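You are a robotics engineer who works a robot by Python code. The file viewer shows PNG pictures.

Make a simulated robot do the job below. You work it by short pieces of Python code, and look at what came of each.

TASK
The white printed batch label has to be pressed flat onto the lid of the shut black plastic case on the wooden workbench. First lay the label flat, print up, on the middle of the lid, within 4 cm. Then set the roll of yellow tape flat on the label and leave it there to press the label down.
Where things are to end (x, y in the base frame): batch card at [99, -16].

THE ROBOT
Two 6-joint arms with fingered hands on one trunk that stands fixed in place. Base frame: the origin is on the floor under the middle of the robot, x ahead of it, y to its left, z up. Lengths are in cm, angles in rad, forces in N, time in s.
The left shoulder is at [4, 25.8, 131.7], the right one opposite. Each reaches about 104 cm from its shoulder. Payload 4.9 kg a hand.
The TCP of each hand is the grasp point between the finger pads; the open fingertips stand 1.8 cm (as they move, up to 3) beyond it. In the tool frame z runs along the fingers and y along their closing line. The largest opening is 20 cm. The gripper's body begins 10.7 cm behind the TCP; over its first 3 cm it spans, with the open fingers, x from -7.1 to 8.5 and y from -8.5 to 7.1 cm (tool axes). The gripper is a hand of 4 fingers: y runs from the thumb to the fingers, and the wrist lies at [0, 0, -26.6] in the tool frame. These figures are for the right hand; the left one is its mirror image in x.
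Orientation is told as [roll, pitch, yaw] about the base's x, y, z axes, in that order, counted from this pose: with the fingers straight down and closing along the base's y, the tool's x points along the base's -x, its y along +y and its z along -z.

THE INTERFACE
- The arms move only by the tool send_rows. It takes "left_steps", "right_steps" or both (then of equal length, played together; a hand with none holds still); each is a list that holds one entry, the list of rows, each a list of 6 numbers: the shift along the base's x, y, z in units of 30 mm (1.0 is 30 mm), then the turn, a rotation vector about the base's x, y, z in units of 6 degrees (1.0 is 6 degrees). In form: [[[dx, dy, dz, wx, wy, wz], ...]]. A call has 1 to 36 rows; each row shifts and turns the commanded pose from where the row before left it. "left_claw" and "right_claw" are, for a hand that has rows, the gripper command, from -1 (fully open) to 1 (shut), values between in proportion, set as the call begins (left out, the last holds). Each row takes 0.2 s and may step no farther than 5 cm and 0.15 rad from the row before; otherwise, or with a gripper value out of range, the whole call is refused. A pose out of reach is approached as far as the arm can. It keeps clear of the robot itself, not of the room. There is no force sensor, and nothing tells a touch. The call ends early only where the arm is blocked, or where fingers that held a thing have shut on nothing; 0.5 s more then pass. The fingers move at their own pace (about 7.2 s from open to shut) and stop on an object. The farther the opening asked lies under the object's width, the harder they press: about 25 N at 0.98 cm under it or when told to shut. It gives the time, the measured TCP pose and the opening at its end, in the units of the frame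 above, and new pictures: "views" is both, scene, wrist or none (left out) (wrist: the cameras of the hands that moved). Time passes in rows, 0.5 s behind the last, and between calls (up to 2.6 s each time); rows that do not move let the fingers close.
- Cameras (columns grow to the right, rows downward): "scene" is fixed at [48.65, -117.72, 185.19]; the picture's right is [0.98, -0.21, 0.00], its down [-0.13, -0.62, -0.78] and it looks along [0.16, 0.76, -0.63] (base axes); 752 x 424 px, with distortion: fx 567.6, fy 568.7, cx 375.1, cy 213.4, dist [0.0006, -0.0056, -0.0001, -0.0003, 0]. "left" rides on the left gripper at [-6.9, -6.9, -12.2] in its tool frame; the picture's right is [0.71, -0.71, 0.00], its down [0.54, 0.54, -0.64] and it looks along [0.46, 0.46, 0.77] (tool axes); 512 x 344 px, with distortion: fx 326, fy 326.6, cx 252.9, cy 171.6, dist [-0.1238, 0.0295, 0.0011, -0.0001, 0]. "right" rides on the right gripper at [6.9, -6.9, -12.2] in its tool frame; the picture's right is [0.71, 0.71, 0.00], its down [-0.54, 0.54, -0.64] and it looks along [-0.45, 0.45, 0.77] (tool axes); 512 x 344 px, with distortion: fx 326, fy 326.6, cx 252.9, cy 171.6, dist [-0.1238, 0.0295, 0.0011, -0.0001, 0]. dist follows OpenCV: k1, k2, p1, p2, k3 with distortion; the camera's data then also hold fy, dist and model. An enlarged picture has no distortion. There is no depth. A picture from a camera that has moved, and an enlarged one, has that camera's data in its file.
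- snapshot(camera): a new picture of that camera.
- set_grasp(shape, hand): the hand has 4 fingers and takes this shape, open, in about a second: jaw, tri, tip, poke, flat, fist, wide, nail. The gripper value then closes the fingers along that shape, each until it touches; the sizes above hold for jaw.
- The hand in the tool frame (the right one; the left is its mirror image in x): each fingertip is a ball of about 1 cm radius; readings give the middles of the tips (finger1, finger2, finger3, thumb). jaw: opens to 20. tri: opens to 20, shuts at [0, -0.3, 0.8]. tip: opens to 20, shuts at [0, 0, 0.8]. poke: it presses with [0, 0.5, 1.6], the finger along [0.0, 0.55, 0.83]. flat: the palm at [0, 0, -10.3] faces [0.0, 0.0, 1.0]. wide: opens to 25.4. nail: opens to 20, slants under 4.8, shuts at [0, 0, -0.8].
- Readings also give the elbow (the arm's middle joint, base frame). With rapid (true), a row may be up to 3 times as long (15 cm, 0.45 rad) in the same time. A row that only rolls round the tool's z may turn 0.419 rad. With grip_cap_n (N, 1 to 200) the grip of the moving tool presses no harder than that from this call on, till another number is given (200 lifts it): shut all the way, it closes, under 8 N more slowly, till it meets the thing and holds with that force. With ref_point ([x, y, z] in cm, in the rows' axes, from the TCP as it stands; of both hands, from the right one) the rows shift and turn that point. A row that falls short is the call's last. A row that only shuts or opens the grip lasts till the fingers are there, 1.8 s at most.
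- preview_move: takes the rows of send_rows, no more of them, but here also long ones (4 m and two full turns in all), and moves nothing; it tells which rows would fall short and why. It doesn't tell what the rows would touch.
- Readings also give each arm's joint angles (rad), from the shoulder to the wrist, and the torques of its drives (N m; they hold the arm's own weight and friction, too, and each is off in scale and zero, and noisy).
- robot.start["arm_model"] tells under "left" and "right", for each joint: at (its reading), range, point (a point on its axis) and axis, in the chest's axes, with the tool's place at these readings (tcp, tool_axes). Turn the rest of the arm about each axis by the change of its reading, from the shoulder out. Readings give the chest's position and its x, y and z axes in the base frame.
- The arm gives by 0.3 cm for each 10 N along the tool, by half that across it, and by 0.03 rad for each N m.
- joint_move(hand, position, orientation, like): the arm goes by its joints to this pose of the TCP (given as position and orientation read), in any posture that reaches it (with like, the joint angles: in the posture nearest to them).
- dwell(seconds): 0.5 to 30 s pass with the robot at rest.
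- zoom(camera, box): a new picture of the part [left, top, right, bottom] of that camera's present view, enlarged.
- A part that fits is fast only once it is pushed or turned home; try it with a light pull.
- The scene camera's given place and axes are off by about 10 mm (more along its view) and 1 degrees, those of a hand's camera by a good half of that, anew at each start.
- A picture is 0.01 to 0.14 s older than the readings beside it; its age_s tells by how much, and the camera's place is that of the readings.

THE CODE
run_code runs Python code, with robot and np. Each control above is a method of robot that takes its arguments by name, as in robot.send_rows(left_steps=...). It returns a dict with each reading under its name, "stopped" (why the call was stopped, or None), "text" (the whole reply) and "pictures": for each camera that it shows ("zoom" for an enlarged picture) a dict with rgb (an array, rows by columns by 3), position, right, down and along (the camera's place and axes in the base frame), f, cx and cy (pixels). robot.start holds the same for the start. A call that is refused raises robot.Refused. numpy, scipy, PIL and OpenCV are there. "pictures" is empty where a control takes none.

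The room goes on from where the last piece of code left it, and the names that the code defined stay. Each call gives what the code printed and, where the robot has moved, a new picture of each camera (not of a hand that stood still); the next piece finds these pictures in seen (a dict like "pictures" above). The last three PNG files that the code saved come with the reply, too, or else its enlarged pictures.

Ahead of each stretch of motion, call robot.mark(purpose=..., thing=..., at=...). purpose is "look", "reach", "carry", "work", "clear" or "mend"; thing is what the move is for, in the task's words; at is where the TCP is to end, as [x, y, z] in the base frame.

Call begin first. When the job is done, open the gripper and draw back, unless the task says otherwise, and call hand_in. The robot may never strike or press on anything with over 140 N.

Request:
begin()

```text
The code runs in /workdir/runs/start0.
t: 0.0
left_position: [74.32, 5.44, 130.14]
left_orientation: [0.001, -0.002, -0.416]
left_finger_gap: 19.97
left_shape: jaw
left_fingertips: [[-11.0, 0.02, 0.78], [0.0, 11.03, 0.84], [11.02, -0.08, 0.81], [0.0, -10.95, 0.79]]
left_joint angles: [1.773, -0.269, 0.0, 0.264, 1.244, -2.742, 2.628]
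left_joint torques: [33.42, 2.2, -0.09, 11.81, 0.04, -0.32, -0.08]
left_elbow: [38.54, 16.1, 141.88]
right_position: [39.38, -44.87, 123.21]
right_orientation: [0.001, -0.002, -0.416]
right_finger_gap: 19.98
right_shape: jaw
right_fingertips: [[10.87, -0.07, 0.79], [0.01, 10.88, 0.82], [-10.91, -0.02, 0.78], [0.0, -11.04, 0.68]]
right_joint angles: [0.309, 1.901, 0.0, 2.096, -1.834, 2.068, 1.785]
right_joint torques: [12.33, 16.35, -0.27, -4.98, 0.12, 0.49, 0.0]
right_elbow: [3.47, -61.07, 144.09]
chest position: [0.05, 0.12, 131.64]
chest axes: [[1.0, 0.0, 0.0], [0.0, 1.0, 0.0], [0.0, 0.0, 1.0]]
at 0 s; pictures: scene, right, left
```

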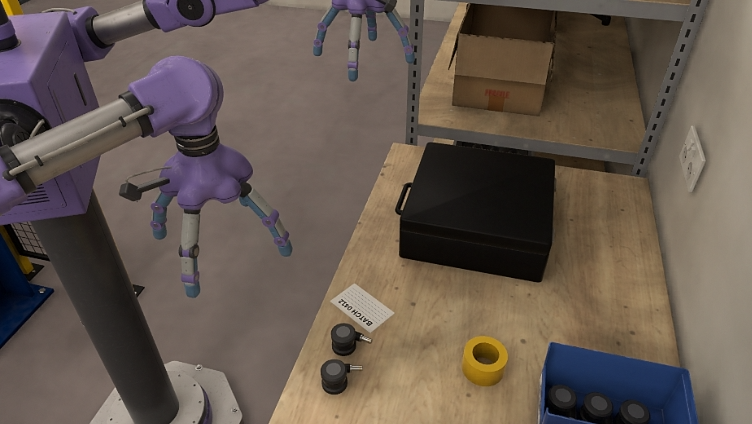

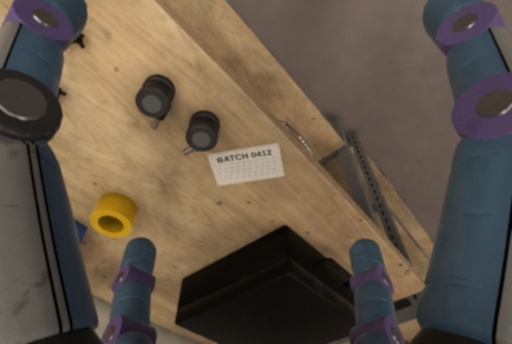

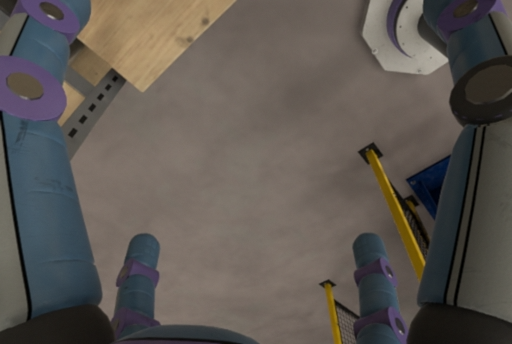

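```python
from PIL import Image
import json
s=robot.start
print(s.keys())
print(s['text'])
for k,p in s['pictures'].items():
    print(k,{kk:(vv if kk!='rgb' else vv.shape) for kk,vv in p.items()})
print(json.dumps(s['arm_model'],indent=0,default=str).replace('\n',' '))
z1=robot.zoom(camera='scene',box=[310,265,435,345])
z2=robot.zoom(camera='right',box=[180,110,320,205])
z3=robot.zoom(camera='scene',box=[430,320,550,400])
for z in (z1,z2,z3):
    p=z['pictures']['zoom']; print({kk:(vv if kk!='rgb' else vv.shape) for kk,vv in p.items()})
```

```text
dict_keys(['stopped', 'text', 't', 'left_position', 'left_orientation', 'left_finger_gap', 'left_shape', 'left_fingertips', 'left_joint angles', 'left_joint torques', 'left_elbow', 'right_position', 'right_orientation', 'right_finger_gap', 'right_shape', 'right_fingertips', 'right_joint angles', 'right_joint torques', 'right_elbow', 'chest position', 'chest axes', 'pictures', 'arm_model'])
t: 0.0
left_position: [74.32, 5.44, 130.14]
left_orientation: [0.001, -0.002, -0.416]
left_finger_gap: 19.97
left_shape: jaw
left_fingertips: [[-11.0, 0.02, 0.78], [0.0, 11.03, 0.84], [11.02, -0.08, 0.81], [0.0, -10.95, 0.79]]
left_joint angles: [1.773, -0.269, 0.0, 0.264, 1.244, -2.742, 2.628]
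left_joint torques: [33.42, 2.2, -0.09, 11.81, 0.04, -0.32, -0.08]
left_elbow: [38.54, 16.1, 141.88]
right_position: [39.38, -44.87, 123.21]
right_orientation: [0.001, -0.002, -0.416]
right_finger_gap: 19.98
right_shape: jaw
right_fingertips: [[10.87, -0.07, 0.79], [0.01, 10.88, 0.82], [-10.91, -0.02, 0.78], [0.0, -11.04, 0.68]]
right_joint angles: [0.309, 1.901, 0.0, 2.096, -1.834, 2.068, 1.785]
right_joint torques: [12.33, 16.35, -0.27, -4.98, 0.12, 0.49, 0.0]
right_elbow: [3.47, -61.07, 144.09]
chest position: [0.05, 0.12, 131.64]
chest axes: [[1.0, 0.0, 0.0], [0.0, 1.0, 0.0], [0.0, 0.0, 1.0]]
scene {'position': array([  48.65, -117.72,  185.19]), 'right': array([ 0.9774, -0.2115,  0.    ]), 'down': array([-0.1336, -0.6175, -0.7751]), 'along': array([ 0.164 ,  0.7576, -0.6318]), 'f': 567.6, 'cx': 375.1, 'cy': 213.4, 'fy': 568.7, 'dist': array([ 0.0006, -0.0056, -0.0001, -0.0003,  0.    ]), 'model': 'radial', 'age_s': 0.103, 'rgb': (424, 752, 3)}
right {'position': array([ 30.47, -48.3 , 135.48]), 'right': array([-0.3606,  0.9327,  0.0019]), 'down': array([0.7157, 0.2753, 0.6418]), 'along': array([ 0.5981,  0.2329, -0.7668]), 'f': 326.0, 'cx': 252.9, 'cy': 171.6, 'fy': 326.6, 'dist': array([-1.238e-01,  2.950e-02,  1.100e-03, -1.000e-04,  0.000e+00]), 'model': 'radial', 'age_s': 0.027, 'rgb': (344, 512, 3)}
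left {'position': array([ 77.7 ,  -3.7 , 142.35]), 'right': array([-0.9333, -0.3591, -0.0016]), 'down': array([-0.2764,  0.7153,  0.6418]), 'along': array([-0.2293,  0.5994, -0.7669]), 'f': 326.0, 'cx': 252.9, 'cy': 171.6, 'fy': 326.6, 'dist': array([-1.238e-01,  2.950e-02,  1.100e-03, -1.000e-04,  0.000e+00]), 'model': 'radial', 'age_s': 0.031, 'rgb': (344, 512, 3)}
{ "left": { "at": [ 1.77238, -0.26948, 0.0, 0.26337, 1.24407, -2.74104, 2.62916 ], "range": [ [ -1.15192, 2.96706 ], [ -0.40143, 2.56563 ], [ 0.0, 0.0 ], [ 0.03491, 2.51327 ], [ -2.86234, 2.86234 ], [ -2.86234, 2.86234 ], [ -3.00197, 3.00197 ] ], "point": [ [ 4.0, 18.16, 0.0 ], [ 4.0, 25.81, 0.0 ], [ 14.57, 22.83, 2.16 ], [ 38.58, 15.87, 10.41 ], [ 50.97, 12.37, 13.1 ], [ 74.22, 5.42, 25.04 ], [ 74.23, 5.42, 19.54 ] ], "axis": [ [ 0.0, -1.0, 0.0 ], [ -0.2003, 0.0, 0.9797 ], [ 0.0, 0.0, 0.0 ], [ -0.2609, -0.9639, -0.0533 ], [ -0.8597, 0.2571, -0.4414 ], [ -0.8627, -0.0825, 0.499 ], [ -0.0014, -0.0003, 1.0 ] ], "slides": [ false, false, false, false, false, false, false ], "tcp": [ 74.26, 5.42, -1.53 ], "tool_axes": [ [ -0.9142, 0.4052, -0.0011 ], [ 0.4053, 0.9142, 0.0008 ], [ 0.0014, 0.0003, -1.0 ] ] }, "right": { "at": [ 0.30857, 1.90066, 0.0, 2.09631, -1.83452, 2.06874, 1.78582 ], "range": [ [ -1.15192, 2.96706 ], [ -0.40143, 2.56563 ], [ 0.0, 0.0 ], [ 0.03491, 2.51327 ], [ -2.86234, 2.86234 ], [ -2.86234, 2.86234 ], [ -3.00197, 3.00197 ] ], "point": [ [ 4.0, -18.17, 0.0 ], [ 4.0, -25.81, 0.0 ], [ 2.9, -36.4, 3.46 ], [ 3.45, -61.12, 12.51 ], [ 15.86, -57.76, 15.26 ], [ 39.49, -44.92, 18.18 ], [ 39.49, -44.92, 12.68 ] ], "axis": [ [ 0.0, -1.0, 0.0 ], [ -0.9528, 0.0, -0.3037 ], [ 0.0, 0.0, 0.0 ], [ -0.2873, 0.324, 0.9014 ], [ 0.8736, 0.4746, 0.1079 ], [ 0.1735, 0.8484, -0.5001 ], [ -0.0001, 0.0, -1.0 ] ], "slides":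 [ false, false, false, false, false, false, false ], "tcp": [ 39.49, -44.92, -8.39 ], "tool_axes": [ [ -0.9144, 0.4048, 0.0001 ], [ 0.4048, 0.9144, 0.0 ], [ -0.0001, 0.0, -1.0 ] ] } }
{'position': array([  48.65, -117.72,  185.19]), 'right': array([ 0.9774, -0.2115,  0.    ]), 'down': array([-0.1336, -0.6175, -0.7751]), 'along': array([ 0.164 ,  0.7576, -0.6318]), 'f': 2990.3, 'cx': 389.6, 'cy': -271.5, 'age_s': 0.103, 'rgb': (421, 752, 3)}
{'position': array([ 30.47, -48.3 , 135.48]), 'right': array([-0.3606,  0.9327,  0.0019]), 'down': array([0.7157, 0.2753, 0.6418]), 'along': array([ 0.5981,  0.2329, -0.7668]), 'f': 1176.7, 'cx': 266.6, 'cy': 224.4, 'age_s': 0.027, 'rgb': (346, 512, 3)}
{'position': array([  48.65, -117.72,  185.19]), 'right': array([ 0.9774, -0.2115,  0.    ]), 'down': array([-0.1336, -0.6175, -0.7751]), 'along': array([ 0.164 ,  0.7576, -0.6318]), 'f': 2987.3, 'cx': -229.1, 'cy': -559.9, 'age_s': 0.103, 'rgb': (421, 752, 3)}
at 0 s; pictures: 002_zoom.png, 003_zoom.png, 004_zoom.png
```

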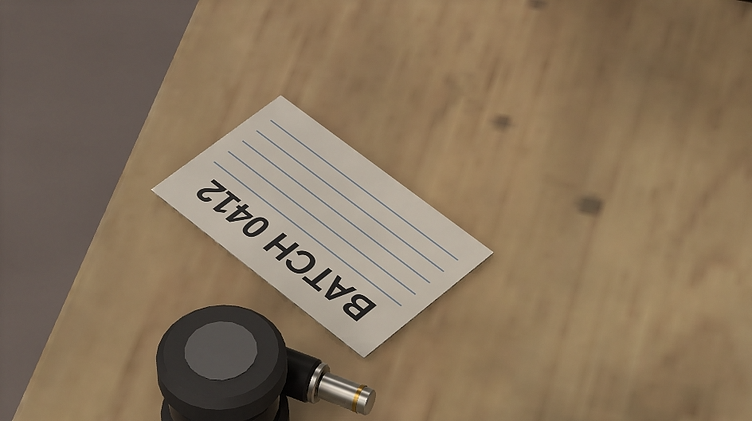

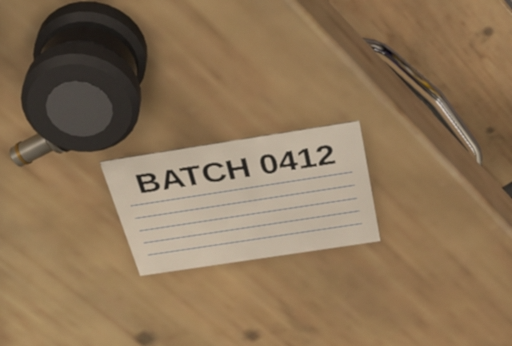

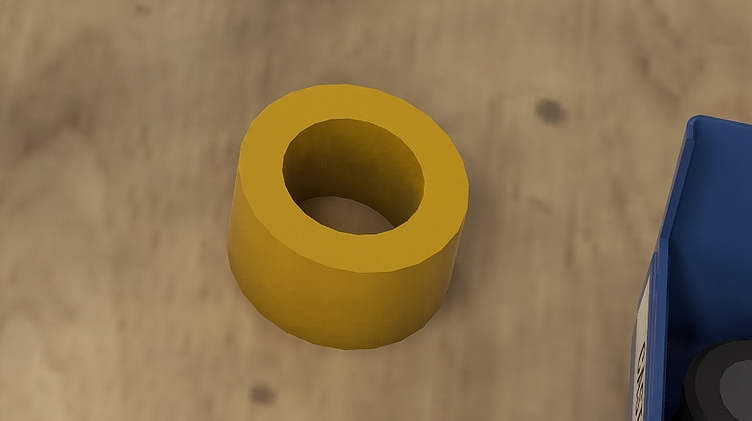

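```python
import cv2
from scipy.spatial.transform import Rotation as Rot
np.set_printoptions(precision=2,suppress=True)
def ray(p,uv):
    f=p['f']; fy=p.get('fy',f)
    if 'dist' in p and p.get('dist') is not None:
        K=np.array([[f,0,p['cx']],[0,fy,p['cy']],[0,0,1.]])
        xy=cv2.undistortPoints(np.array([[uv]],float),K,np.array(p['dist'],float))[0,0]
    else:
        xy=np.array([(uv[0]-p['cx'])/f,(uv[1]-p['cy'])/fy])
    d=xy[0]*np.array(p['right'])+xy[1]*np.array(p['down'])+np.array(p['along'])
    return np.array(p['position'],float),d/np.linalg.norm(d)
def tri(*obs):
    A=np.zeros((3,3));b=np.zeros(3);rs=[]
    for p,uv in obs:
        o,d=ray(p,uv);M=np.eye(3)-np.outer(d,d);A+=M;b+=M@o;rs.append((o,M))
    X=np.linalg.solve(A,b)
    return X,[round(float(np.linalg.norm(M@(X-o))),2) for o,M in rs]
def onz(p,uv,z):
    o,d=ray(p,uv);return o+d*(z-o[2])/d[2]
def proj(p,X):
    v=np.array(X,float)-p['position'];c=np.array([v@p['right'],v@p['down'],v@p['along']])
    f=p['f']; fy=p.get('fy',f)
    K=np.array([[f,0,p['cx']],[0,fy,p['cy']],[0,0,1.]])
    d=np.array(p['dist'],float) if p.get('dist') is not None else np.zeros(5)
    return cv2.projectPoints(c.reshape(1,1,3),np.zeros(3),np.zeros(3),K,d)[0][0,0]
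Z1=z1['pictures']['zoom'];Z2=z2['pictures']['zoom'];Z3=z3['pictures']['zoom']
cs=[(151,189),(281,95.5),(493.5,252.5),(364.5,357)]
cr=[(359,121),(380,241),(140,275.5),(101,162)]
C=[]
for a,b in zip(cs,cr):
    X,e=tri((Z1,a),(Z2,b));C.append(X);print(X,e)
print([np.linalg.norm(C[i]-C[(i+1)%4]) for i in range(4)])
z4=robot.zoom(camera='scene',box=[370,130,590,290])
z5=robot.zoom(camera='right',box=[160,200,440,344])
z6=robot.zoom(camera='right',box=[220,60,440,300])
```

```text
[ 56.83 -33.67  92.45] [0.15, 0.15]
[ 62.96 -29.8   92.53] [0.03, 0.03]
[ 69.83 -39.77  91.96] [0.03, 0.03]
[ 63.73 -43.6   91.74] [0.09, 0.09]
[np.float64(7.247768439356664), np.float64(12.124219214927987), np.float64(7.205491020822307), np.float64(12.1120181245963)]
at 0 s; pictures: 005_zoom.png, 006_zoom.png, 007_zoom.png
```

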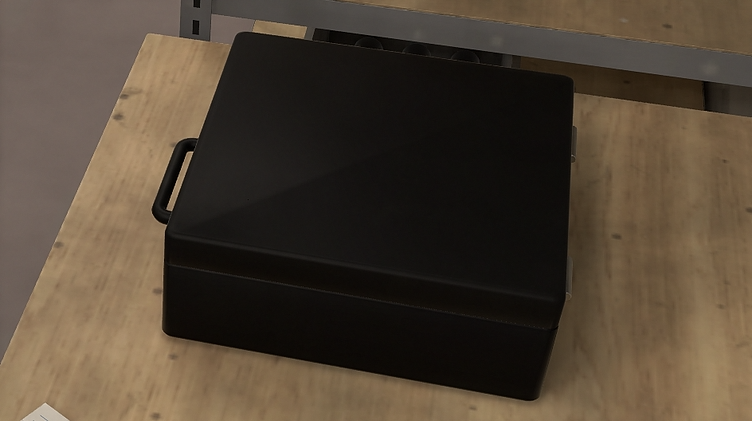

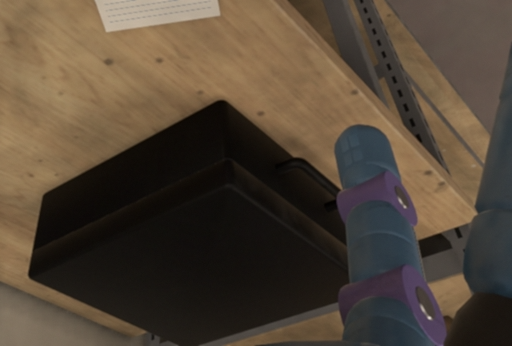

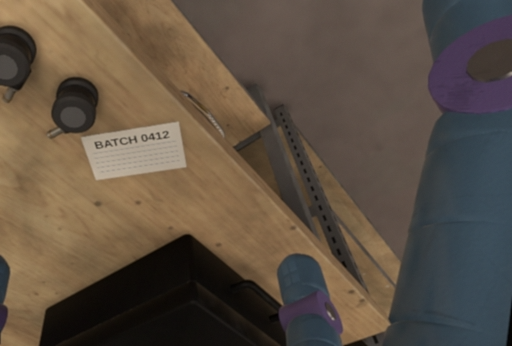

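```python
Z4=z4['pictures']['zoom'];Z5=z5['pictures']['zoom'];Z6=z6['pictures']['zoom']
R0=np.diag([-1.,1,-1])
def Rtool(o): return Rot.from_euler('xyz',o).as_matrix()@R0
def tips(r,h): return np.array(r[h+'_position'])+np.array(r[h+'_fingertips'])@Rtool(r[h+'_orientation']).T
S0=s['pictures']['scene'];RC0=s['pictures']['right'];LC0=s['pictures']['left']
def zm(cam,box): return robot.zoom(camera=cam,box=box)['pictures']['zoom']
def show(p,name,pts=(),scale=1,gamma=1,lines=()):
    im=(255*(p['rgb']/255.)**gamma).astype(np.uint8)
    im=cv2.resize(im,None,fx=scale,fy=scale,interpolation=cv2.INTER_CUBIC)
    for X in pts:
        u=(proj(p,X)+0.5)*scale-0.5
        cv2.drawMarker(im,(int(round(u[0])),int(round(u[1]))),(255,0,0),cv2.MARKER_CROSS,9,1)
    for L in lines:
        us=np.array([(proj(p,X)+0.5)*scale-0.5 for X in L]).round().astype(np.int32)
        cv2.polylines(im,[us],False,(0,255,0),1)
    Image.fromarray(im).save(name)
Z7=zm('scene',[130,200,310,305]);Z8=zm('scene',[295,10,435,90])
show(Z7,'a.png',tips(s,'right'));show(Z8,'b.png',tips(s,'left'));show(RC0,'c.png',tips(s,'right'),2)
print(tips(s,'right'),tips(s,'left'))
print([proj(Z7,X) for X in tips(s,'right')],[proj(Z8,X) for X in tips(s,'left')])
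```

```text
[[ 29.41 -40.54 122.4 ]
 [ 43.77 -34.91 122.4 ]
 [ 49.35 -49.3  122.45]
 [ 34.92 -54.97 122.52]] [[ 84.39   1.01 129.38]
 [ 78.78  15.53 129.31]
 [ 64.21   9.82 129.31]
 [ 69.9   -4.58 129.34]]
[array([155.68, 139.47]), array([498.7 ,  12.83]), array([655.57, 209.86]), array([281.89, 366.63])] [array([653.07, 274.45]), array([455.81, 158.63]), array([167.35, 234.91]), array([353.02, 362.64])]
at 0 s; pictures: a.png, b.png, c.png
```

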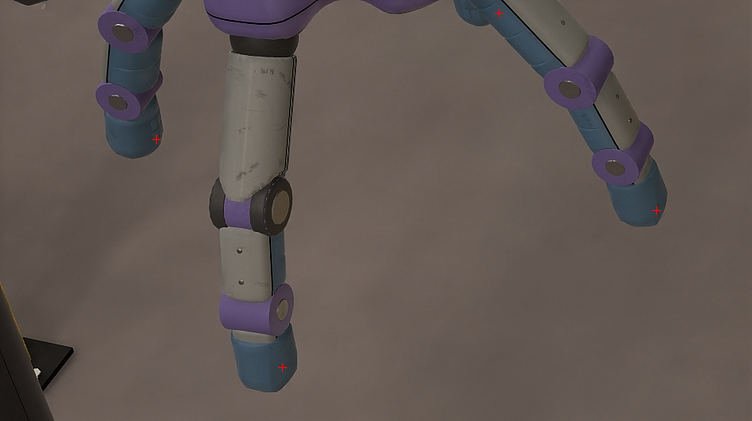

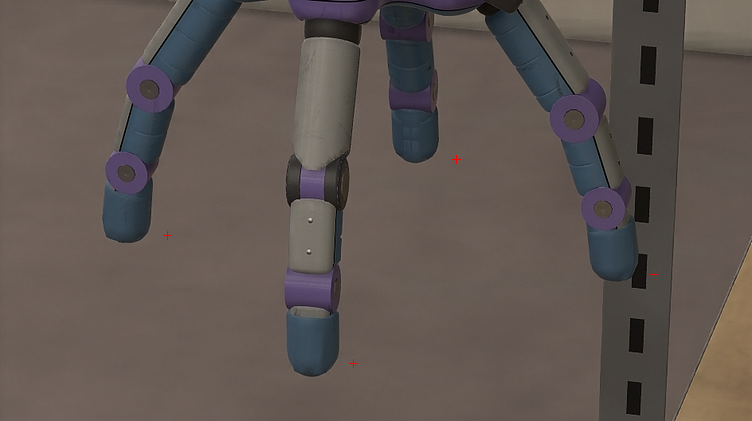

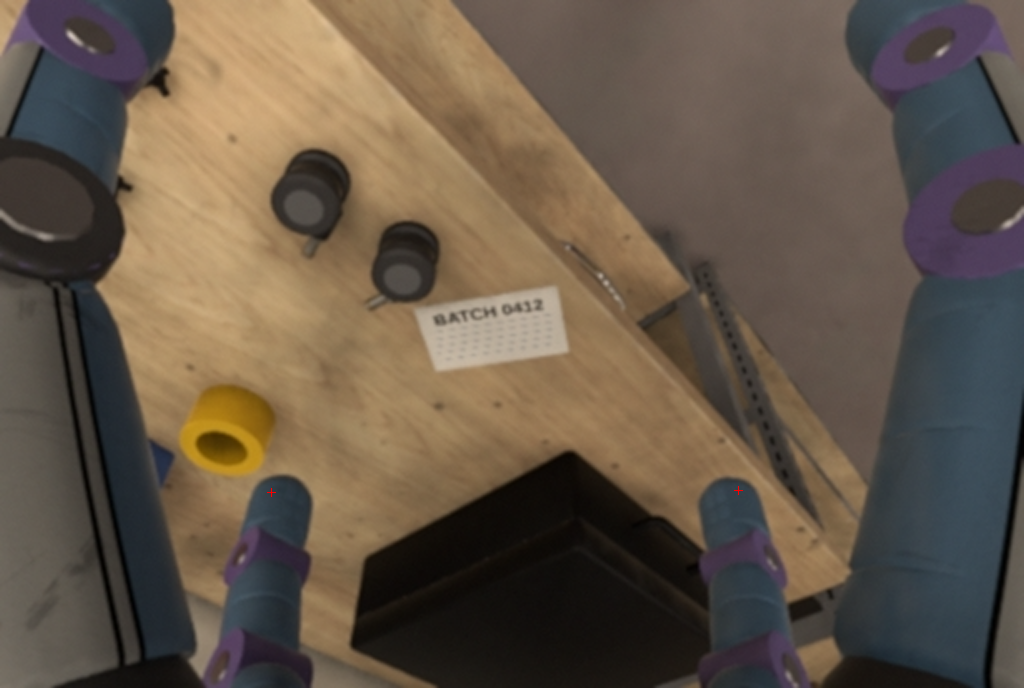

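```python
Z9=zm('scene',[260,230,560,424]);Z10=zm('right',[60,40,320,260]);Z11=zm('left',[60,0,260,130])
show(Z9,'a.png',scale=1.5);show(Z10,'b.png',scale=2);show(Z11,'c.png',scale=2)
```

```text
at 0 s; pictures: a.png, b.png, c.png
```

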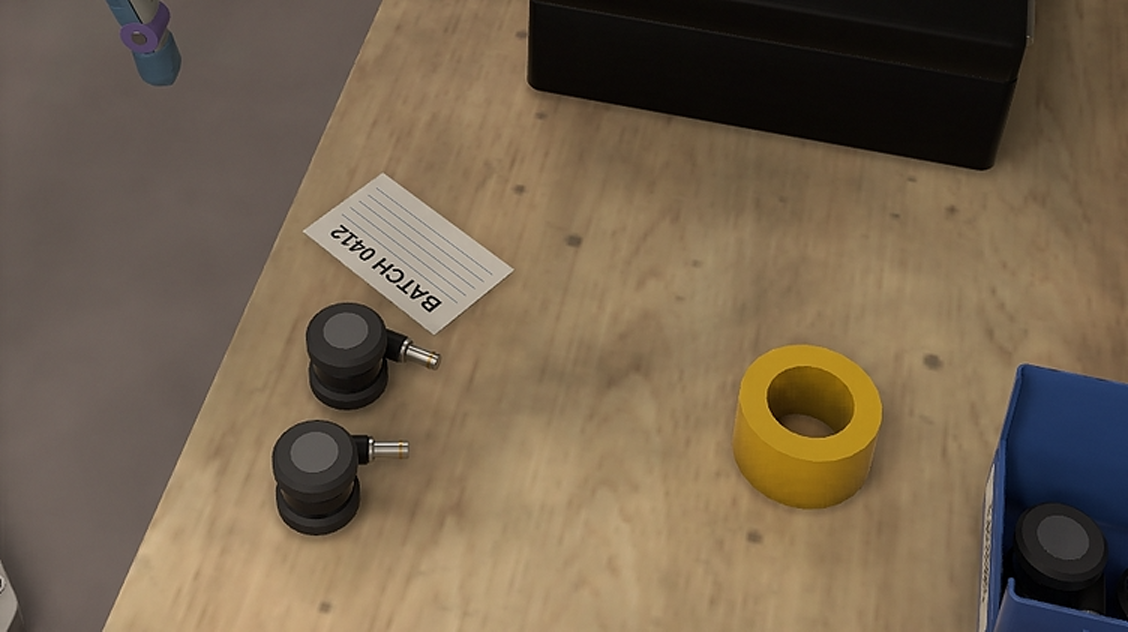

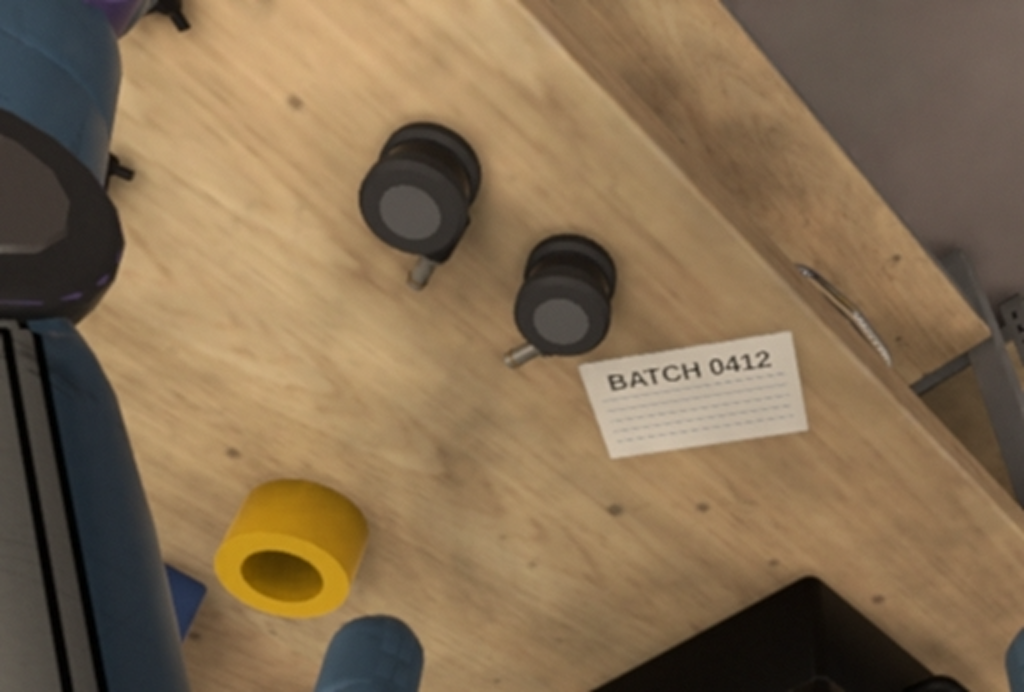

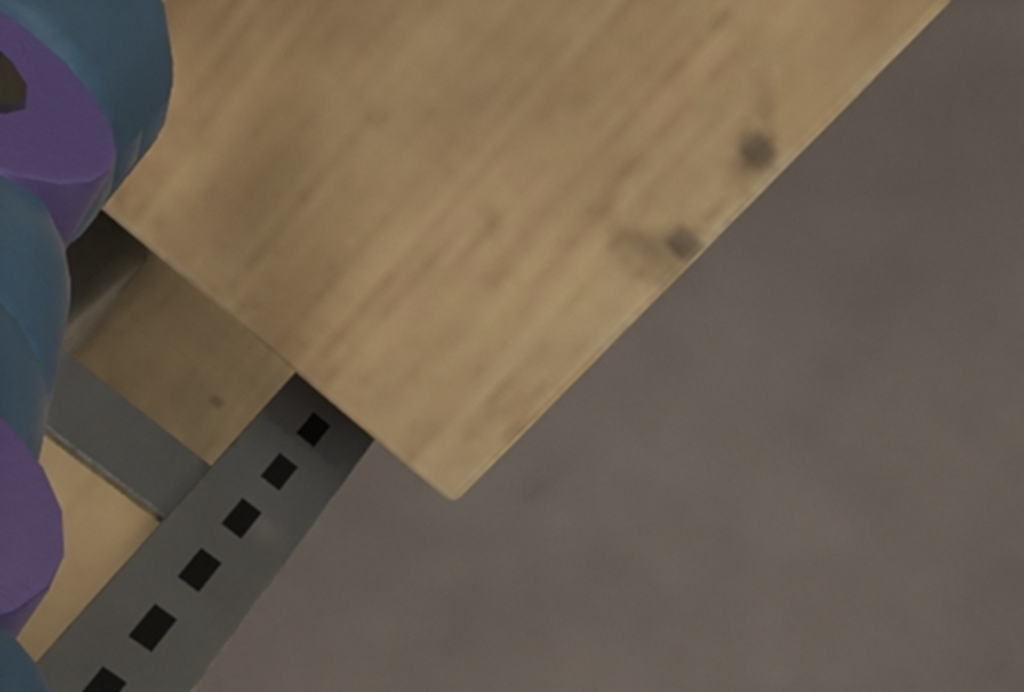

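```python
Z12=zm('right',[70,180,170,260])
show(Z4,'d.png',scale=1.5,gamma=0.5);show(Z5,'e.png',scale=2,gamma=0.5);show(Z12,'f.png',scale=2)
```

```text
at 0 s; pictures: d.png, e.png, f.png
```

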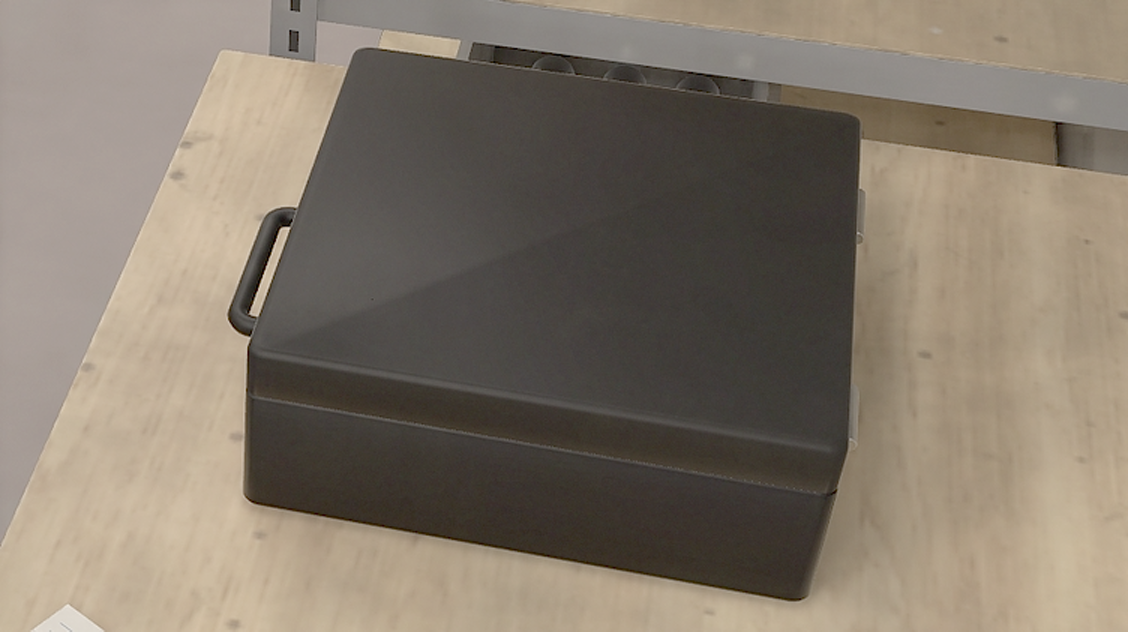

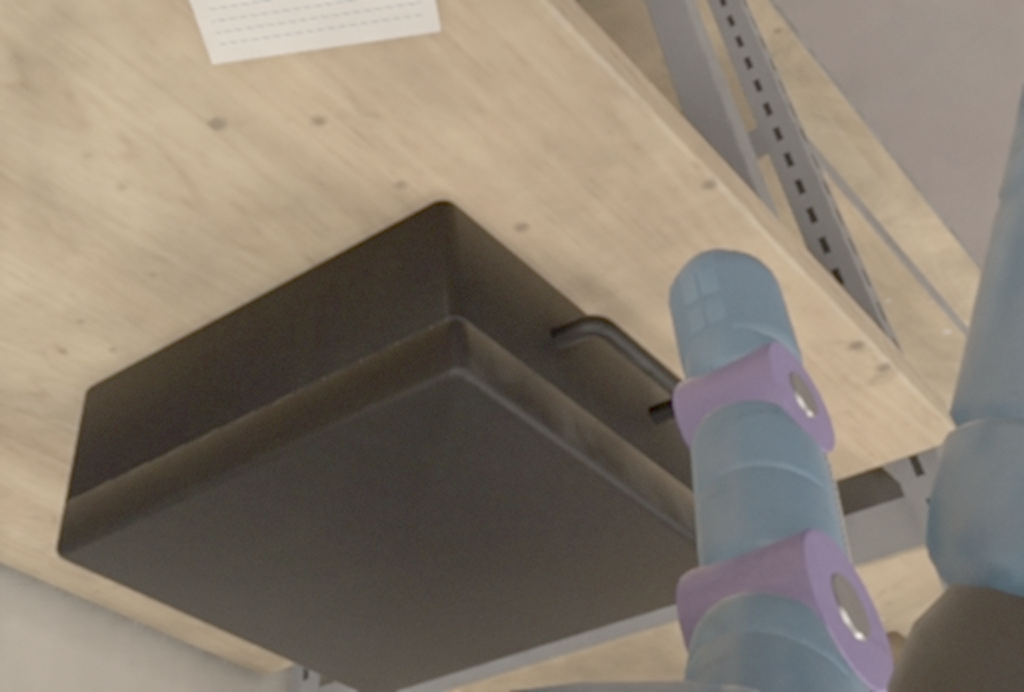

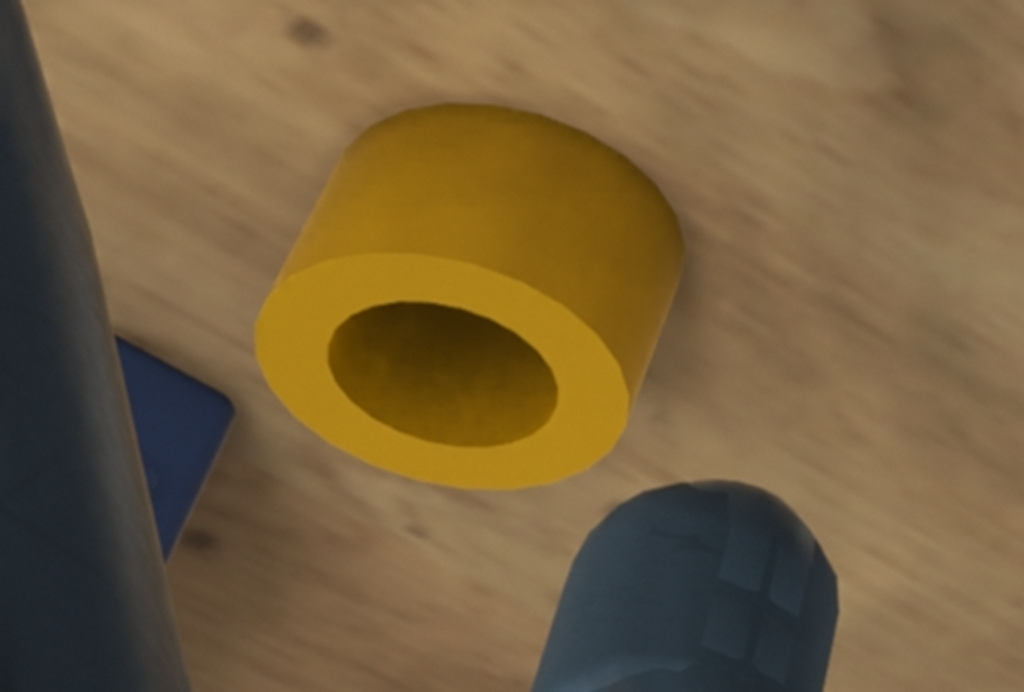

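```python
from scipy.optimize import least_squares
def us(uv,sc): return ((uv[0]+0.5)/sc-0.5,(uv[1]+0.5)/sc-0.5)
CAMS=['scene','right','left']
def fix(p,e):
    M=np.array([p['right'],p['down'],p['along']]).T
    q=dict(p);q['position']=np.array(p['position'])+M@e[:3]
    M2=M@Rot.from_rotvec(e[3:]).as_matrix()
    q['right'],q['down'],q['along']=M2.T
    return q
# observations: name -> list of (cam, pic, uv, sigma angle)
OB={}
def ob(n,cam,p,uv,sc=1,sg=None): OB.setdefault(n,[]).append((cam,p,us(uv,sc),sg or (0.0006 if cam=='scene' else 0.0012)))
for i in range(4): ob('B_c%d'%i,'scene',Z1,cs[i]);ob('B_c%d'%i,'right',Z2,cr[i])
for n,a,b in [('k1',(573.5,241),(615,510)),('k2',(519,189.5),(702.5,507)),('k3',(541,116),(773,562.5)),('k4',(521,35),(878,599)),('k5',(754,537),(233,453)),('k6',(325,607.5),(295,102))]:
    ob('B_'+n,'scene',Z9,a,1.5);ob('B_'+n,'right',Z10,b,2)
ob('B_k7','scene',Z9,(932,361),1.5);ob('B_k7','right',Z12,(200,540),2)
ob('B_k8','scene',Z4,(87,367.5),1.5);ob('B_k8','right',Z5,(708,185),2)
ob('B_k9','scene',Z4,(177,175.5),1.5);ob('B_k9','right',Z5,(856,345),2);ob('B_k9','left',Z11,(757,150),2)
ob('B_k10','scene',Z4,(186,145),1.5);ob('B_k10','right',Z5,(883,368),2);ob('B_k10','left',Z11,(683,241),2)
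ob('B_corner','scene',Z4,(221,50),1.5,0.001);ob('B_corner','left',Z11,(454,498),2,0.002)
ob('cas1','scene',Z9,(346,330),1.5);ob('cas1','right',Z10,(561,322),2)
ob('cas2','scene',Z9,(314,452),1.5);ob('cas2','right',Z10,(409.5,212),2)
ob('tape','scene',Z3,(353.5,177));ob('tape','right',Z12,(443,374),2)
KN=[]  # known points
tr=tips(s,'right');tl=tips(s,'left')
for X,uv in [(tr[0],(134,133)),(tr[2],(639,201)),(tr[3],(265,362))]: KN.append(('scene',Z7,uv,X,0.002))
for X,uv in zip(tl,[(613,258),(415,141),(127,219),(313,351)]): KN.append(('scene',Z8,uv,X,0.0015))
KN.append(('right',RC0,us((281,503),2),tr[2],0.01));KN.append(('right',RC0,us((730,505),2),tr[1],0.01))
def ba(verbose=True):
    names=list(OB)
    x0=[np.zeros(18),[92.]]
    for n in names:
        X=tri(*[(p,uv) for c,p,uv,sg in OB[n]])[0]
        x0.append(X[:2] if n.startswith('B_') else X)
    x0=np.concatenate(x0)
    def ang(p,uv,X):
        o,d=ray(p,uv);v=X-o;v/=np.linalg.norm(v);e=v-d
        return np.array([e@p['right'],e@p['down']])
    def unpack(x):
        E={c:x[6*i:6*i+6] for i,c in enumerate(CAMS)};P={};k=19
        for n in names:
            if n.startswith('B_'): P[n]=np.array([x[k],x[k+1],x[18]]);k+=2
            else: P[n]=x[k:k+3];k+=3
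        return E,P
    def res(x):
        E,P=unpack(x);r=[]
        for c in CAMS:
            k=1 if c=='scene' else 0.55
            r+=list(E[c]/(k*np.array([.6,.6,1.2,.011,.011,.011])))
        for n in names:
            for c,p,uv,sg in OB[n]: r+=list(ang(fix(p,E[c]),uv,P[n])/sg)
        for c,p,uv,X,sg in KN: r+=list(ang(fix(p,E[c]),uv,X)/sg)
        return np.array(r)
    o=least_squares(res,x0,x_scale='jac')
    E,P=unpack(o.x);cov=np.linalg.inv(o.jac.T@o.jac)
    if verbose:
        for c in CAMS: print(c,E[c][:3],np.degrees(E[c][3:]))
        print('bench z',o.x[18],'+-',cov[18,18]**.5,'rms',np.sqrt(np.mean(o.fun**2)),'max',np.abs(o.fun).max(), 'xy sd',np.sqrt(np.diag(cov)[19:21]))
        for n in names: print(n,P[n])
    return E,P,o
E,P,o=ba();print(o.fun)
zb=o.x[18]
F=lambda p,c='scene':fix(p,E[c])
edge=[onz(F(Z9),us(uv,1.5),zb) for uv in [(103,630),(381,1)]]+[onz(F(Z1),uv,zb) for uv in [(13,420),(198,1)]]+[P['B_corner']]
print(np.array(edge))
d=edge[-1]-edge[0];print(np.arctan2(d[1],d[0]))
for a,b in [((254,352),(458,372)),((845,448),(62,549))]:
    print(tri((F(Z4),us(a,1.5)),(F(Z5,'right'),us(b,2))))
```

```text
scene [3.61 4.21 2.31] [ 1.48 -2.04  4.5 ]
right [-1.6  -0.29 -0.24] [1.9  4.05 1.4 ]
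left [0.49 0.99 1.43] [-1.13  0.37  0.18]
bench z 89.8875117012974 +- 0.26474818626808944 rms 5.705708745435986 max 36.57538725874484 xy sd [0.14 0.21]
B_c0 [ 55.27 -31.17  89.89]
B_c1 [ 61.49 -27.18  89.89]
B_c2 [ 67.76 -38.08  89.89]
B_c3 [ 61.63 -41.95  89.89]
B_k1 [ 72.04 -36.57  89.89]
B_k2 [ 69.87 -31.14  89.89]
B_k3 [ 73.23 -24.57  89.89]
B_k4 [ 74.23 -15.66  89.89]
B_k5 [ 75.4  -60.52  89.89]
B_k6 [ 51.63 -58.89  89.89]
B_k7 [ 89.89 -56.    89.89]
B_k8 [67.02 -6.22 89.89]
B_k9 [77.92 13.8  89.89]
B_k10 [79.46 17.4  89.89]
B_corner [85.22 29.34 89.89]
cas1 [ 56.05 -44.39  94.92]
cas2 [ 52.72 -52.45  94.87]
tape [ 81.58 -55.    91.79]
[  6.02   7.02   1.92   2.35  -3.24   7.14  -4.83  -0.87  -0.36   5.48
  11.68   4.04   1.5    2.99   2.17  -3.27   1.07   0.53   3.84   4.54
   4.02  -0.93   1.71   2.04   1.9   -0.41  -1.87  -2.76  -2.6    0.46
  -0.15  -1.48  -0.92  -0.58  -4.18  -4.55  -5.09   2.07  -2.69  -2.05
  -2.61   1.65  -3.11  -1.92  -2.82   2.2   -2.19  -0.98  -1.78   1.73
  -6.6  -12.59 -16.71   3.16   2.55  -3.76  -1.63  -3.94  12.31  28.44
  36.58  -3.25   0.53   1.44   1.17   0.63  -0.74  -0.99  -1.44   1.54
   0.7    0.28  -1.15  -0.45  -2.18   0.38   0.08   0.55  -1.12   0.66
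  -0.89  -0.19   0.24  -0.41  -0.11  -0.38   1.42  -1.87  -0.51  -1.94
   1.42  -3.96  -1.7   -4.62   1.74   7.04   1.32  -1.05   1.31   3.1
  -0.69  -5.27  -1.31   0.07  -1.26   3.84  -0.66  -2.02  -0.61   3.63
   0.84   0.38]
[[ 39.25 -57.    89.89]
 [ 65.1   -8.38  89.89]
 [ 47.82 -41.03  89.89]
 [ 59.06 -19.88  89.89]
 [ 85.22  29.34  89.89]]
1.0815447198148858
(array([ 74.55, -21.81, 101.1 ]), [0.02, 0.02])
(array([103.95, -36.05,  97.69]), [0.33, 0.33])
at 0 s; pictures: none, as the robot has not moved
```

```python
k7=OB.pop('B_k7')
E,P,o=ba();print(o.fun)
zb=o.x[18]
edge=[onz(F(Z9),us(uv,1.5),zb) for uv in [(103,630),(381,1)]]+[onz(F(Z1),uv,zb) for uv in [(13,420),(198,1)]]+[P['B_corner']]
print(np.array(edge))
d=edge[-1]-edge[0];print(np.arctan2(d[1],d[0]))
for a,b in [((254,352),(458,372)),((845,448),(62,549))]:
    print(tri((F(Z4),us(a,1.5)),(F(Z5,'right'),us(b,2))))
```

```text
scene [-0.03 -0.06 -0.4 ] [-0.37  0.59  0.63]
right [-0.02 -0.5  -0.89] [-0.08  0.16 -0.25]
left [-0.23 -0.08 -0.5 ] [ 0.12 -0.3  -0.04]
bench z 89.95998682555862 +- 0.280884303613782 rms 0.4050095219465988 max 1.5252947932652194 xy sd [0.15 0.21]
B_c0 [ 57.82 -32.78  89.96]
B_c1 [ 64.26 -28.7   89.96]
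B_c2 [ 71.06 -39.46  89.96]
B_c3 [ 64.64 -43.49  89.96]
B_k1 [ 75.56 -37.83  89.96]
B_k2 [ 73.15 -32.42  89.96]
B_k3 [ 76.55 -25.76  89.96]
B_k4 [ 77.39 -16.94  89.96]
B_k5 [ 79.54 -62.18  89.96]
B_k6 [ 54.3  -60.91  89.96]
B_k8 [69.63 -8.17 89.96]
B_k9 [80.43 11.42 89.96]
B_k10 [81.99 15.01 89.96]
B_corner [87.73 27.01 89.96]
cas1 [ 58.57 -45.7   94.86]
cas2 [ 55.14 -54.01  94.87]
tape [ 84.49 -57.11  94.63]
[-0.04 -0.11 -0.33 -0.59  0.93  1.01 -0.07 -1.53 -1.35 -0.23  0.45 -0.72
 -0.7  -0.24 -0.75  0.34 -0.86 -0.12  0.5   0.3   0.39 -0.3   0.55 -0.08
  0.23 -0.58  0.64  0.34  0.59 -0.57  0.19  0.15  0.2  -0.13 -0.18 -0.2
 -0.24  0.11 -0.19  0.01 -0.1   0.23 -0.23  0.02 -0.13  0.3  -0.01 -0.
 -0.01  0.01 -0.22 -0.05 -0.26  0.32 -0.52 -0.24 -0.44  0.43 -0.03 -0.15
 -0.11 -0.08 -0.17 -0.01  0.    0.66  0.13 -0.04 -0.2   0.11 -0.06 -0.06
 -0.15 -0.01 -0.35  0.23 -0.28 -0.04  0.07 -0.12 -0.03 -0.12 -0.03  0.04
  0.01  0.05 -0.04  0.09  0.04  0.11  0.07  0.56 -0.72 -0.18 -0.14 -0.21
  0.12 -0.41  0.09  0.07  0.19  0.25  0.46 -0.85 -0.35 -0.6  -0.38 -0.91]
[[ 41.96 -59.47  89.96]
 [ 67.72 -10.61  89.96]
 [ 50.53 -43.36  89.96]
 [ 61.73 -22.12  89.96]
 [ 87.73  27.01  89.96]]
1.0840878331178008
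(array([ 76.62, -22.98, 102.15]), [0.05, 0.05])
(array([106.33, -37.91, 101.57]), [0.1, 0.1])
at 0 s; pictures: none, as the robot has not moved
```

```python
AM=s['arm_model']['right'];CH=np.array([0,0,131.65])
def fk(q,full=False):
    T=np.eye(4);pts=[]
    for i in range(7):
        a=np.array(AM['axis'][i]);p=np.array(AM['point'][i])
        pts.append(T[:3,:3]@p+T[:3,3]+CH)
        if np.linalg.norm(a)<.1: continue
        R=Rot.from_rotvec(a/np.linalg.norm(a)*(q[i]-AM['at'][i])).as_matrix()
        M=np.eye(4);M[:3,:3]=R;M[:3,3]=p-R@p;T=T@M
    X=T[:3,:3]@np.array(AM['tcp'])+T[:3,3]+CH;R=T[:3,:3]@np.array(AM['tool_axes']).T
    return (X,R,pts) if full else (X,R)
idx=[0,1,3,4,5,6];rg=np.array(AM['range'])[idx]
def ik(X,R,q0):
    def f(v):
        q=np.zeros(7);q[idx]=v;x,r=fk(q)
        return np.r_[x-X,30*Rot.from_matrix(r@R.T).as_rotvec()]
    o=least_squares(f,np.clip(np.array(q0)[idx],rg[:,0]+1e-4,rg[:,1]-1e-4),bounds=(rg[:,0],rg[:,1]))
    q=np.zeros(7);q[idx]=o.x;return q,np.linalg.norm(o.fun)
def Rh(az,th):
    # fingers point along azimuth az, th below the horizontal; thumb on top / far side
    h=np.array([np.cos(az),np.sin(az),0]);up=np.array([0,0,1.])
    z=h*np.cos(th)-up*np.sin(th);y=-(h*np.sin(th)+up*np.cos(th))
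    return np.array([np.cross(y,z),y,z]).T
azn=1.0841-np.pi/2;nn=np.array([np.cos(azn),np.sin(azn),0]);tt=np.array([-nn[1],nn[0],0]);O=np.array([50.53,-43.36,0]);UP=np.array([0,0,1.])
def B(n,t,z): return O+n*nn+t*tt+z*UP
def toB(X): return np.array([(X-O)@nn,(X-O)@tt,X[2]])
rad=np.radians
lid=[onz(F(Z4),us(uv,1.5),102) for uv in [(248,352),(851,450),(861,116),(354,45)]];print(np.array(lid),np.mean(lid,0))
tp=[onz(F(Z3),uv,94.7) for uv in [(238,168),(469,188),(283,170),(424.5,184),(345,84),(362,272.5)]];print(np.array(tp),np.linalg.norm(tp[0]-tp[1]),np.linalg.norm(tp[2]-tp[3]),np.linalg.norm(tp[4]-tp[5]))
print('tape bottom front',onz(F(Z3),(348,349.5),90))
from scipy.spatial.transform import Slerp
W=[(np.array(s['right_position']),Rtool(s['right_orientation'])),
 (np.array([65.65,-38,100]),Rh(0.2-np.pi/2,np.pi/2)),(np.array([65.65,-38,91.8]),Rh(0.2-np.pi/2,np.pi/2)),
 (B(4.2,13.5,91.8),Rh(0.72-np.pi/2,np.pi/2)),(B(-9,13.5,96),Rh(azn,rad(45))),(B(-9,13.5,90),Rh(azn,0)),(B(-3.7,13.5,90),Rh(azn,0)),
 (B(-3,13.5,112),Rh(azn,rad(15))),(np.array([80,-20,115]),Rh(0,rad(30))),(np.array([93,-16.5,109]),Rh(0.1,rad(35))),
 (np.array([78,-35,115]),Rh(-0.1,rad(50))),(np.array([81,-56,95]),Rh(-0.37,rad(55))),(np.array([81,-50,112]),Rh(-0.3,rad(55))),(np.array([94,-16.5,107]),Rh(0.1,rad(55)))]
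def simW(W,q,n=4):
    for (a,Ra),(b,Rb) in zip(W[:-1],W[1:]):
        sl=Slerp([0,1],Rot.from_matrix([Ra,Rb]))
        for u in np.linspace(0,1,n+1)[1:]:
            q,e=ik(a+(b-a)*u,sl(u).as_matrix(),q);print(a+(b-a)*u,q,round(e,2),fk(q,True)[2][3])
        print()
    return q
simW(W,np.array(s['right_joint angles']),3)
```

```text
[[ 76.32 -22.8  102.  ]
 [106.35 -38.41 102.  ]
 [121.97  -8.7  102.  ]
 [ 91.96   7.3  102.  ]] [ 99.15 -15.65 102.  ]
[[ 80.48 -55.8   94.7 ]
 [ 88.4  -58.57  94.7 ]
 [ 82.06 -56.26  94.7 ]
 [ 86.89 -58.03  94.7 ]
 [ 85.74 -53.08  94.7 ]
 [ 83.23 -61.09  94.7 ]] 8.393950560755579 5.140600484782738 8.396491087303136
tape bottom front [ 83.28 -61.14  90.  ]
[ 48.14 -42.58 115.47] [-0.19  2.41  0.    1.96 -1.19  1.29  1.71] 0.0 [ 12.55 -50.76 158.26]
[ 56.89 -40.29 107.74] [-0.5   2.57  0.    1.8  -0.87  0.97  1.44] 2.83 [ 21.99 -46.14 157.47]
[ 65.65 -38.   100.  ] [-0.72  2.57  0.    1.66 -0.61  0.74  1.1 ] 8.87 [ 27.08 -46.14 153.05]

[ 65.65 -38.    97.27] [-0.77  2.57  0.    1.65 -0.58  0.69  1.09] 9.05 [ 28.12 -46.14 151.86]
[ 65.65 -38.    94.53] [-0.82  2.57  0.    1.64 -0.55  0.63  1.07] 9.31 [ 29.13 -46.14 150.59]
[ 65.65 -38.    91.8 ] [-0.87  2.57  0.    1.63 -0.5   0.58  1.05] 9.64 [ 30.08 -46.14 149.26]

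[ 63.95 -36.46  91.8 ] [-0.85  2.57  0.    1.7  -0.54  0.55  0.94] 9.5 [ 29.61 -46.14 149.94]
[ 62.25 -34.93  91.8 ] [-0.82  2.57  0.    1.76 -0.58  0.52  0.84] 9.41 [ 29.15 -46.14 150.57]
[ 60.56 -33.39  91.8 ] [-0.8   2.57  0.    1.82 -0.63  0.49  0.74] 9.38 [ 28.7  -46.14 151.15]

[ 56.67 -31.33  93.2 ] [-0.69  2.57  0.    2.1  -1.76  0.34  1.81] 8.42 [ 26.49 -46.14 153.66]
[ 52.78 -29.28  94.6 ] [-0.66  2.57  0.    2.34 -2.73  0.65  2.46] 8.25 [ 25.75 -46.14 154.39]
[ 48.89 -27.22  96.  ] [-0.57  2.57  0.    2.5  -2.86  0.88  2.34] 9.94 [ 23.67 -46.14 156.22]

[ 48.89 -27.22  94.  ] [-0.55  2.57  0.    2.51 -2.86  0.97  2.29] 15.59 [ 23.24 -46.14 156.55]
[ 48.89 -27.22  92.  ] [-0.54  2.57  0.    2.51 -2.86  1.04  2.25] 22.29 [ 22.84 -46.14 156.86]
[ 48.89 -27.22  90.  ] [-0.52  2.57  0.    2.5  -2.86  1.1   2.22] 29.37 [ 22.5  -46.14 157.11]

[ 50.45 -28.04  90.  ] [-0.55  2.57  0.    2.46 -2.86  1.08  2.22] 29.03 [ 23.05 -46.14 156.7 ]
[ 52.01 -28.87  90.  ] [-0.57  2.57  0.    2.42 -2.86  1.06  2.22] 28.7 [ 23.57 -46.14 156.3 ]
[ 53.57 -29.7   90.  ] [-0.59  2.57  0.    2.38 -2.86  1.04  2.22] 28.38 [ 24.06 -46.14 155.9 ]

[ 53.78 -29.81  97.33] [-0.44  2.57  0.    2.47 -2.86  1.08  2.18] 22.98 [ 20.42 -46.14 158.5 ]
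[ 53.99 -29.92 104.67] [-0.33  2.57  0.    2.51 -2.86  1.09  2.15] 17.64 [ 17.32 -46.14 160.16]
[ 54.19 -30.02 112.  ] [-0.25  2.57  0.    2.51 -2.86  1.06  2.13] 12.87 [ 14.83 -46.14 161.2 ]

[ 62.79 -26.68 113.  ] [-0.24  2.57  0.    2.41 -2.86  0.79  2.13] 12.85 [ 14.73 -46.14 161.23]
[ 71.4  -23.34 114.  ] [-0.3   2.57  0.    2.21 -2.86  0.45  2.18] 14.95 [ 16.45 -46.14 160.55]
[ 80. -20. 115.] [-0.35  2.57  0.    2.04 -2.86  0.15  2.24] 19.32 [ 17.8  -46.14 159.93]

[ 84.33 -18.83 113.  ] [-0.4   2.57  0.    1.97 -2.86  0.07  2.25] 22.83 [ 19.22 -46.14 159.2 ]
[ 88.67 -17.67 111.  ] [-0.68  2.57  0.    1.85 -0.88 -0.56  0.48] 22.65 [ 26.23 -46.14 153.92]
[ 93.  -16.5 109. ] [-0.74  2.57  0.    1.77 -1.03 -0.58  0.63] 26.18 [ 27.48 -46.14 152.6 ]

[ 88.   -22.67 111.  ] [-0.68  2.57  0.    1.79 -1.01 -0.41  0.59] 19.92 [ 26.12 -46.14 154.04]
[ 83.   -28.83 113.  ] [-0.6   2.57  0.    1.81 -0.94 -0.19  0.49] 14.25 [ 24.31 -46.14 155.69]
[ 78. -35. 115.] [-0.51  2.57  0.    1.82 -1.36  0.08  0.84] 9.21 [ 22.23 -46.14 157.3 ]

[ 79.   -42.   108.33] [-0.68  2.57  0.    1.67 -1.38  0.09  0.91] 7.03 [ 26.32 -46.14 153.84]
[ 80.   -49.   101.67] [-0.87  2.57  0.    1.49 -1.    0.1   0.59] 5.59 [ 30.08 -46.14 149.26]
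[ 81. -56.  95.] [-1.08  2.57  0.    1.26 -0.29  0.13 -0.05] 5.0 [ 33.2  -46.14 143.39]

[ 81.   -54.   100.67] [-0.95  2.57  0.    1.34 -0.61  0.19  0.2 ] 4.88 [ 31.42 -46.14 147.1 ]
[ 81.   -52.   106.33] [-0.83  2.57  0.    1.4  -0.72  0.26  0.25] 5.13 [ 29.29 -46.14 150.38]
[ 81. -50. 112.] [-0.71  2.57  0.    1.45 -0.74  0.33  0.22] 5.75 [ 26.94 -46.14 153.19]

[ 85.33 -38.83 110.33] [-0.71  2.57  0.    1.57  0.13  0.15 -0.64] 12.86 [ 26.79 -46.14 153.35]
[ 89.67 -27.67 108.67] [-0.72  2.57  0.    1.65  1.18  0.25 -1.84] 20.81 [ 27.03 -46.14 153.1 ]
[ 94.  -16.5 107. ] [-0.73  2.57  0.    1.71  1.37  0.41 -2.21] 29.56 [ 27.28 -46.14 152.83]
at 0 s; pictures: none, as the robot has not moved
```

```python
rng=np.random.default_rng(0)
def allik(X,R,n=40):
    out=[]
    for k in range(n):
        q0=np.zeros(7);q0[idx]=rng.uniform(rg[:,0],rg[:,1]);q,e=ik(X,R,q0)
        if e<0.05 and not any(np.abs(q-p).max()<0.02 for p in out): out.append(q)
    return out
for i in (1,6,9,11,13):
    print(i,W[i][0])
    for q in allik(*W[i]): print('   ',q,fk(q,True)[2][3])
def row(a,Ra,b,Rb): return [float(v) for v in np.r_[(b-a)/3,Rot.from_matrix(Rb@Ra.T).as_rotvec()/rad(6)]]
r=robot.preview_move(right_steps=[[row(*W[0],*W[1])]]);print(r['text'])
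```

```text
1 [ 65.65 -38.   100.  ]
6 [ 53.57 -29.7   90.  ]
    [-0.46 -0.32  0.    1.91 -2.07 -0.47 -1.1 ] [ -8.79 -14.05  98.46]
    [-0.46 -0.32  0.    1.91  0.84  0.47  1.8 ] [ -8.79 -14.06  98.46]
9 [ 93.  -16.5 109. ]
    [ 0.86 -0.13  0.    1.16  0.29 -1.25 -2.84] [ 34.16 -21.07 109.93]
    [ 0.86 -0.13  0.    1.16  2.75  1.25 -0.39] [ 34.16 -21.07 109.93]
11 [ 81 -56  95]
    [ 0.72  0.44  0.    1.1   0.67 -1.49 -2.54] [ 28.77 -41.65 108.43]
13 [ 94.  -16.5 107. ]
    [ 1.2  -0.11  0.    0.64  2.69  1.46 -0.43] [ 39.79 -21.73 121.35]
    [ 1.2  -0.11  0.    0.64  0.38 -1.46 -2.73] [ 39.79 -21.73 121.35]
right hand would fall short: row 1 (row 1: joint 2 at its end (1 is at the shoulder); short by 18.4 cm and 0.314 rad; no clear posture reaches the last pose from here; it does with the tool turned by [0.209, -0.14, 0.0] rad about the base axes)
right fingertips at the last pose, as now bent (base frame): [[55.1, -40.2, 99.3], [63.6, -27.4, 99.3], [76.4, -35.9, 99.3], [67.9, -48.8, 99.3]]
at 0 s; pictures: scene
```

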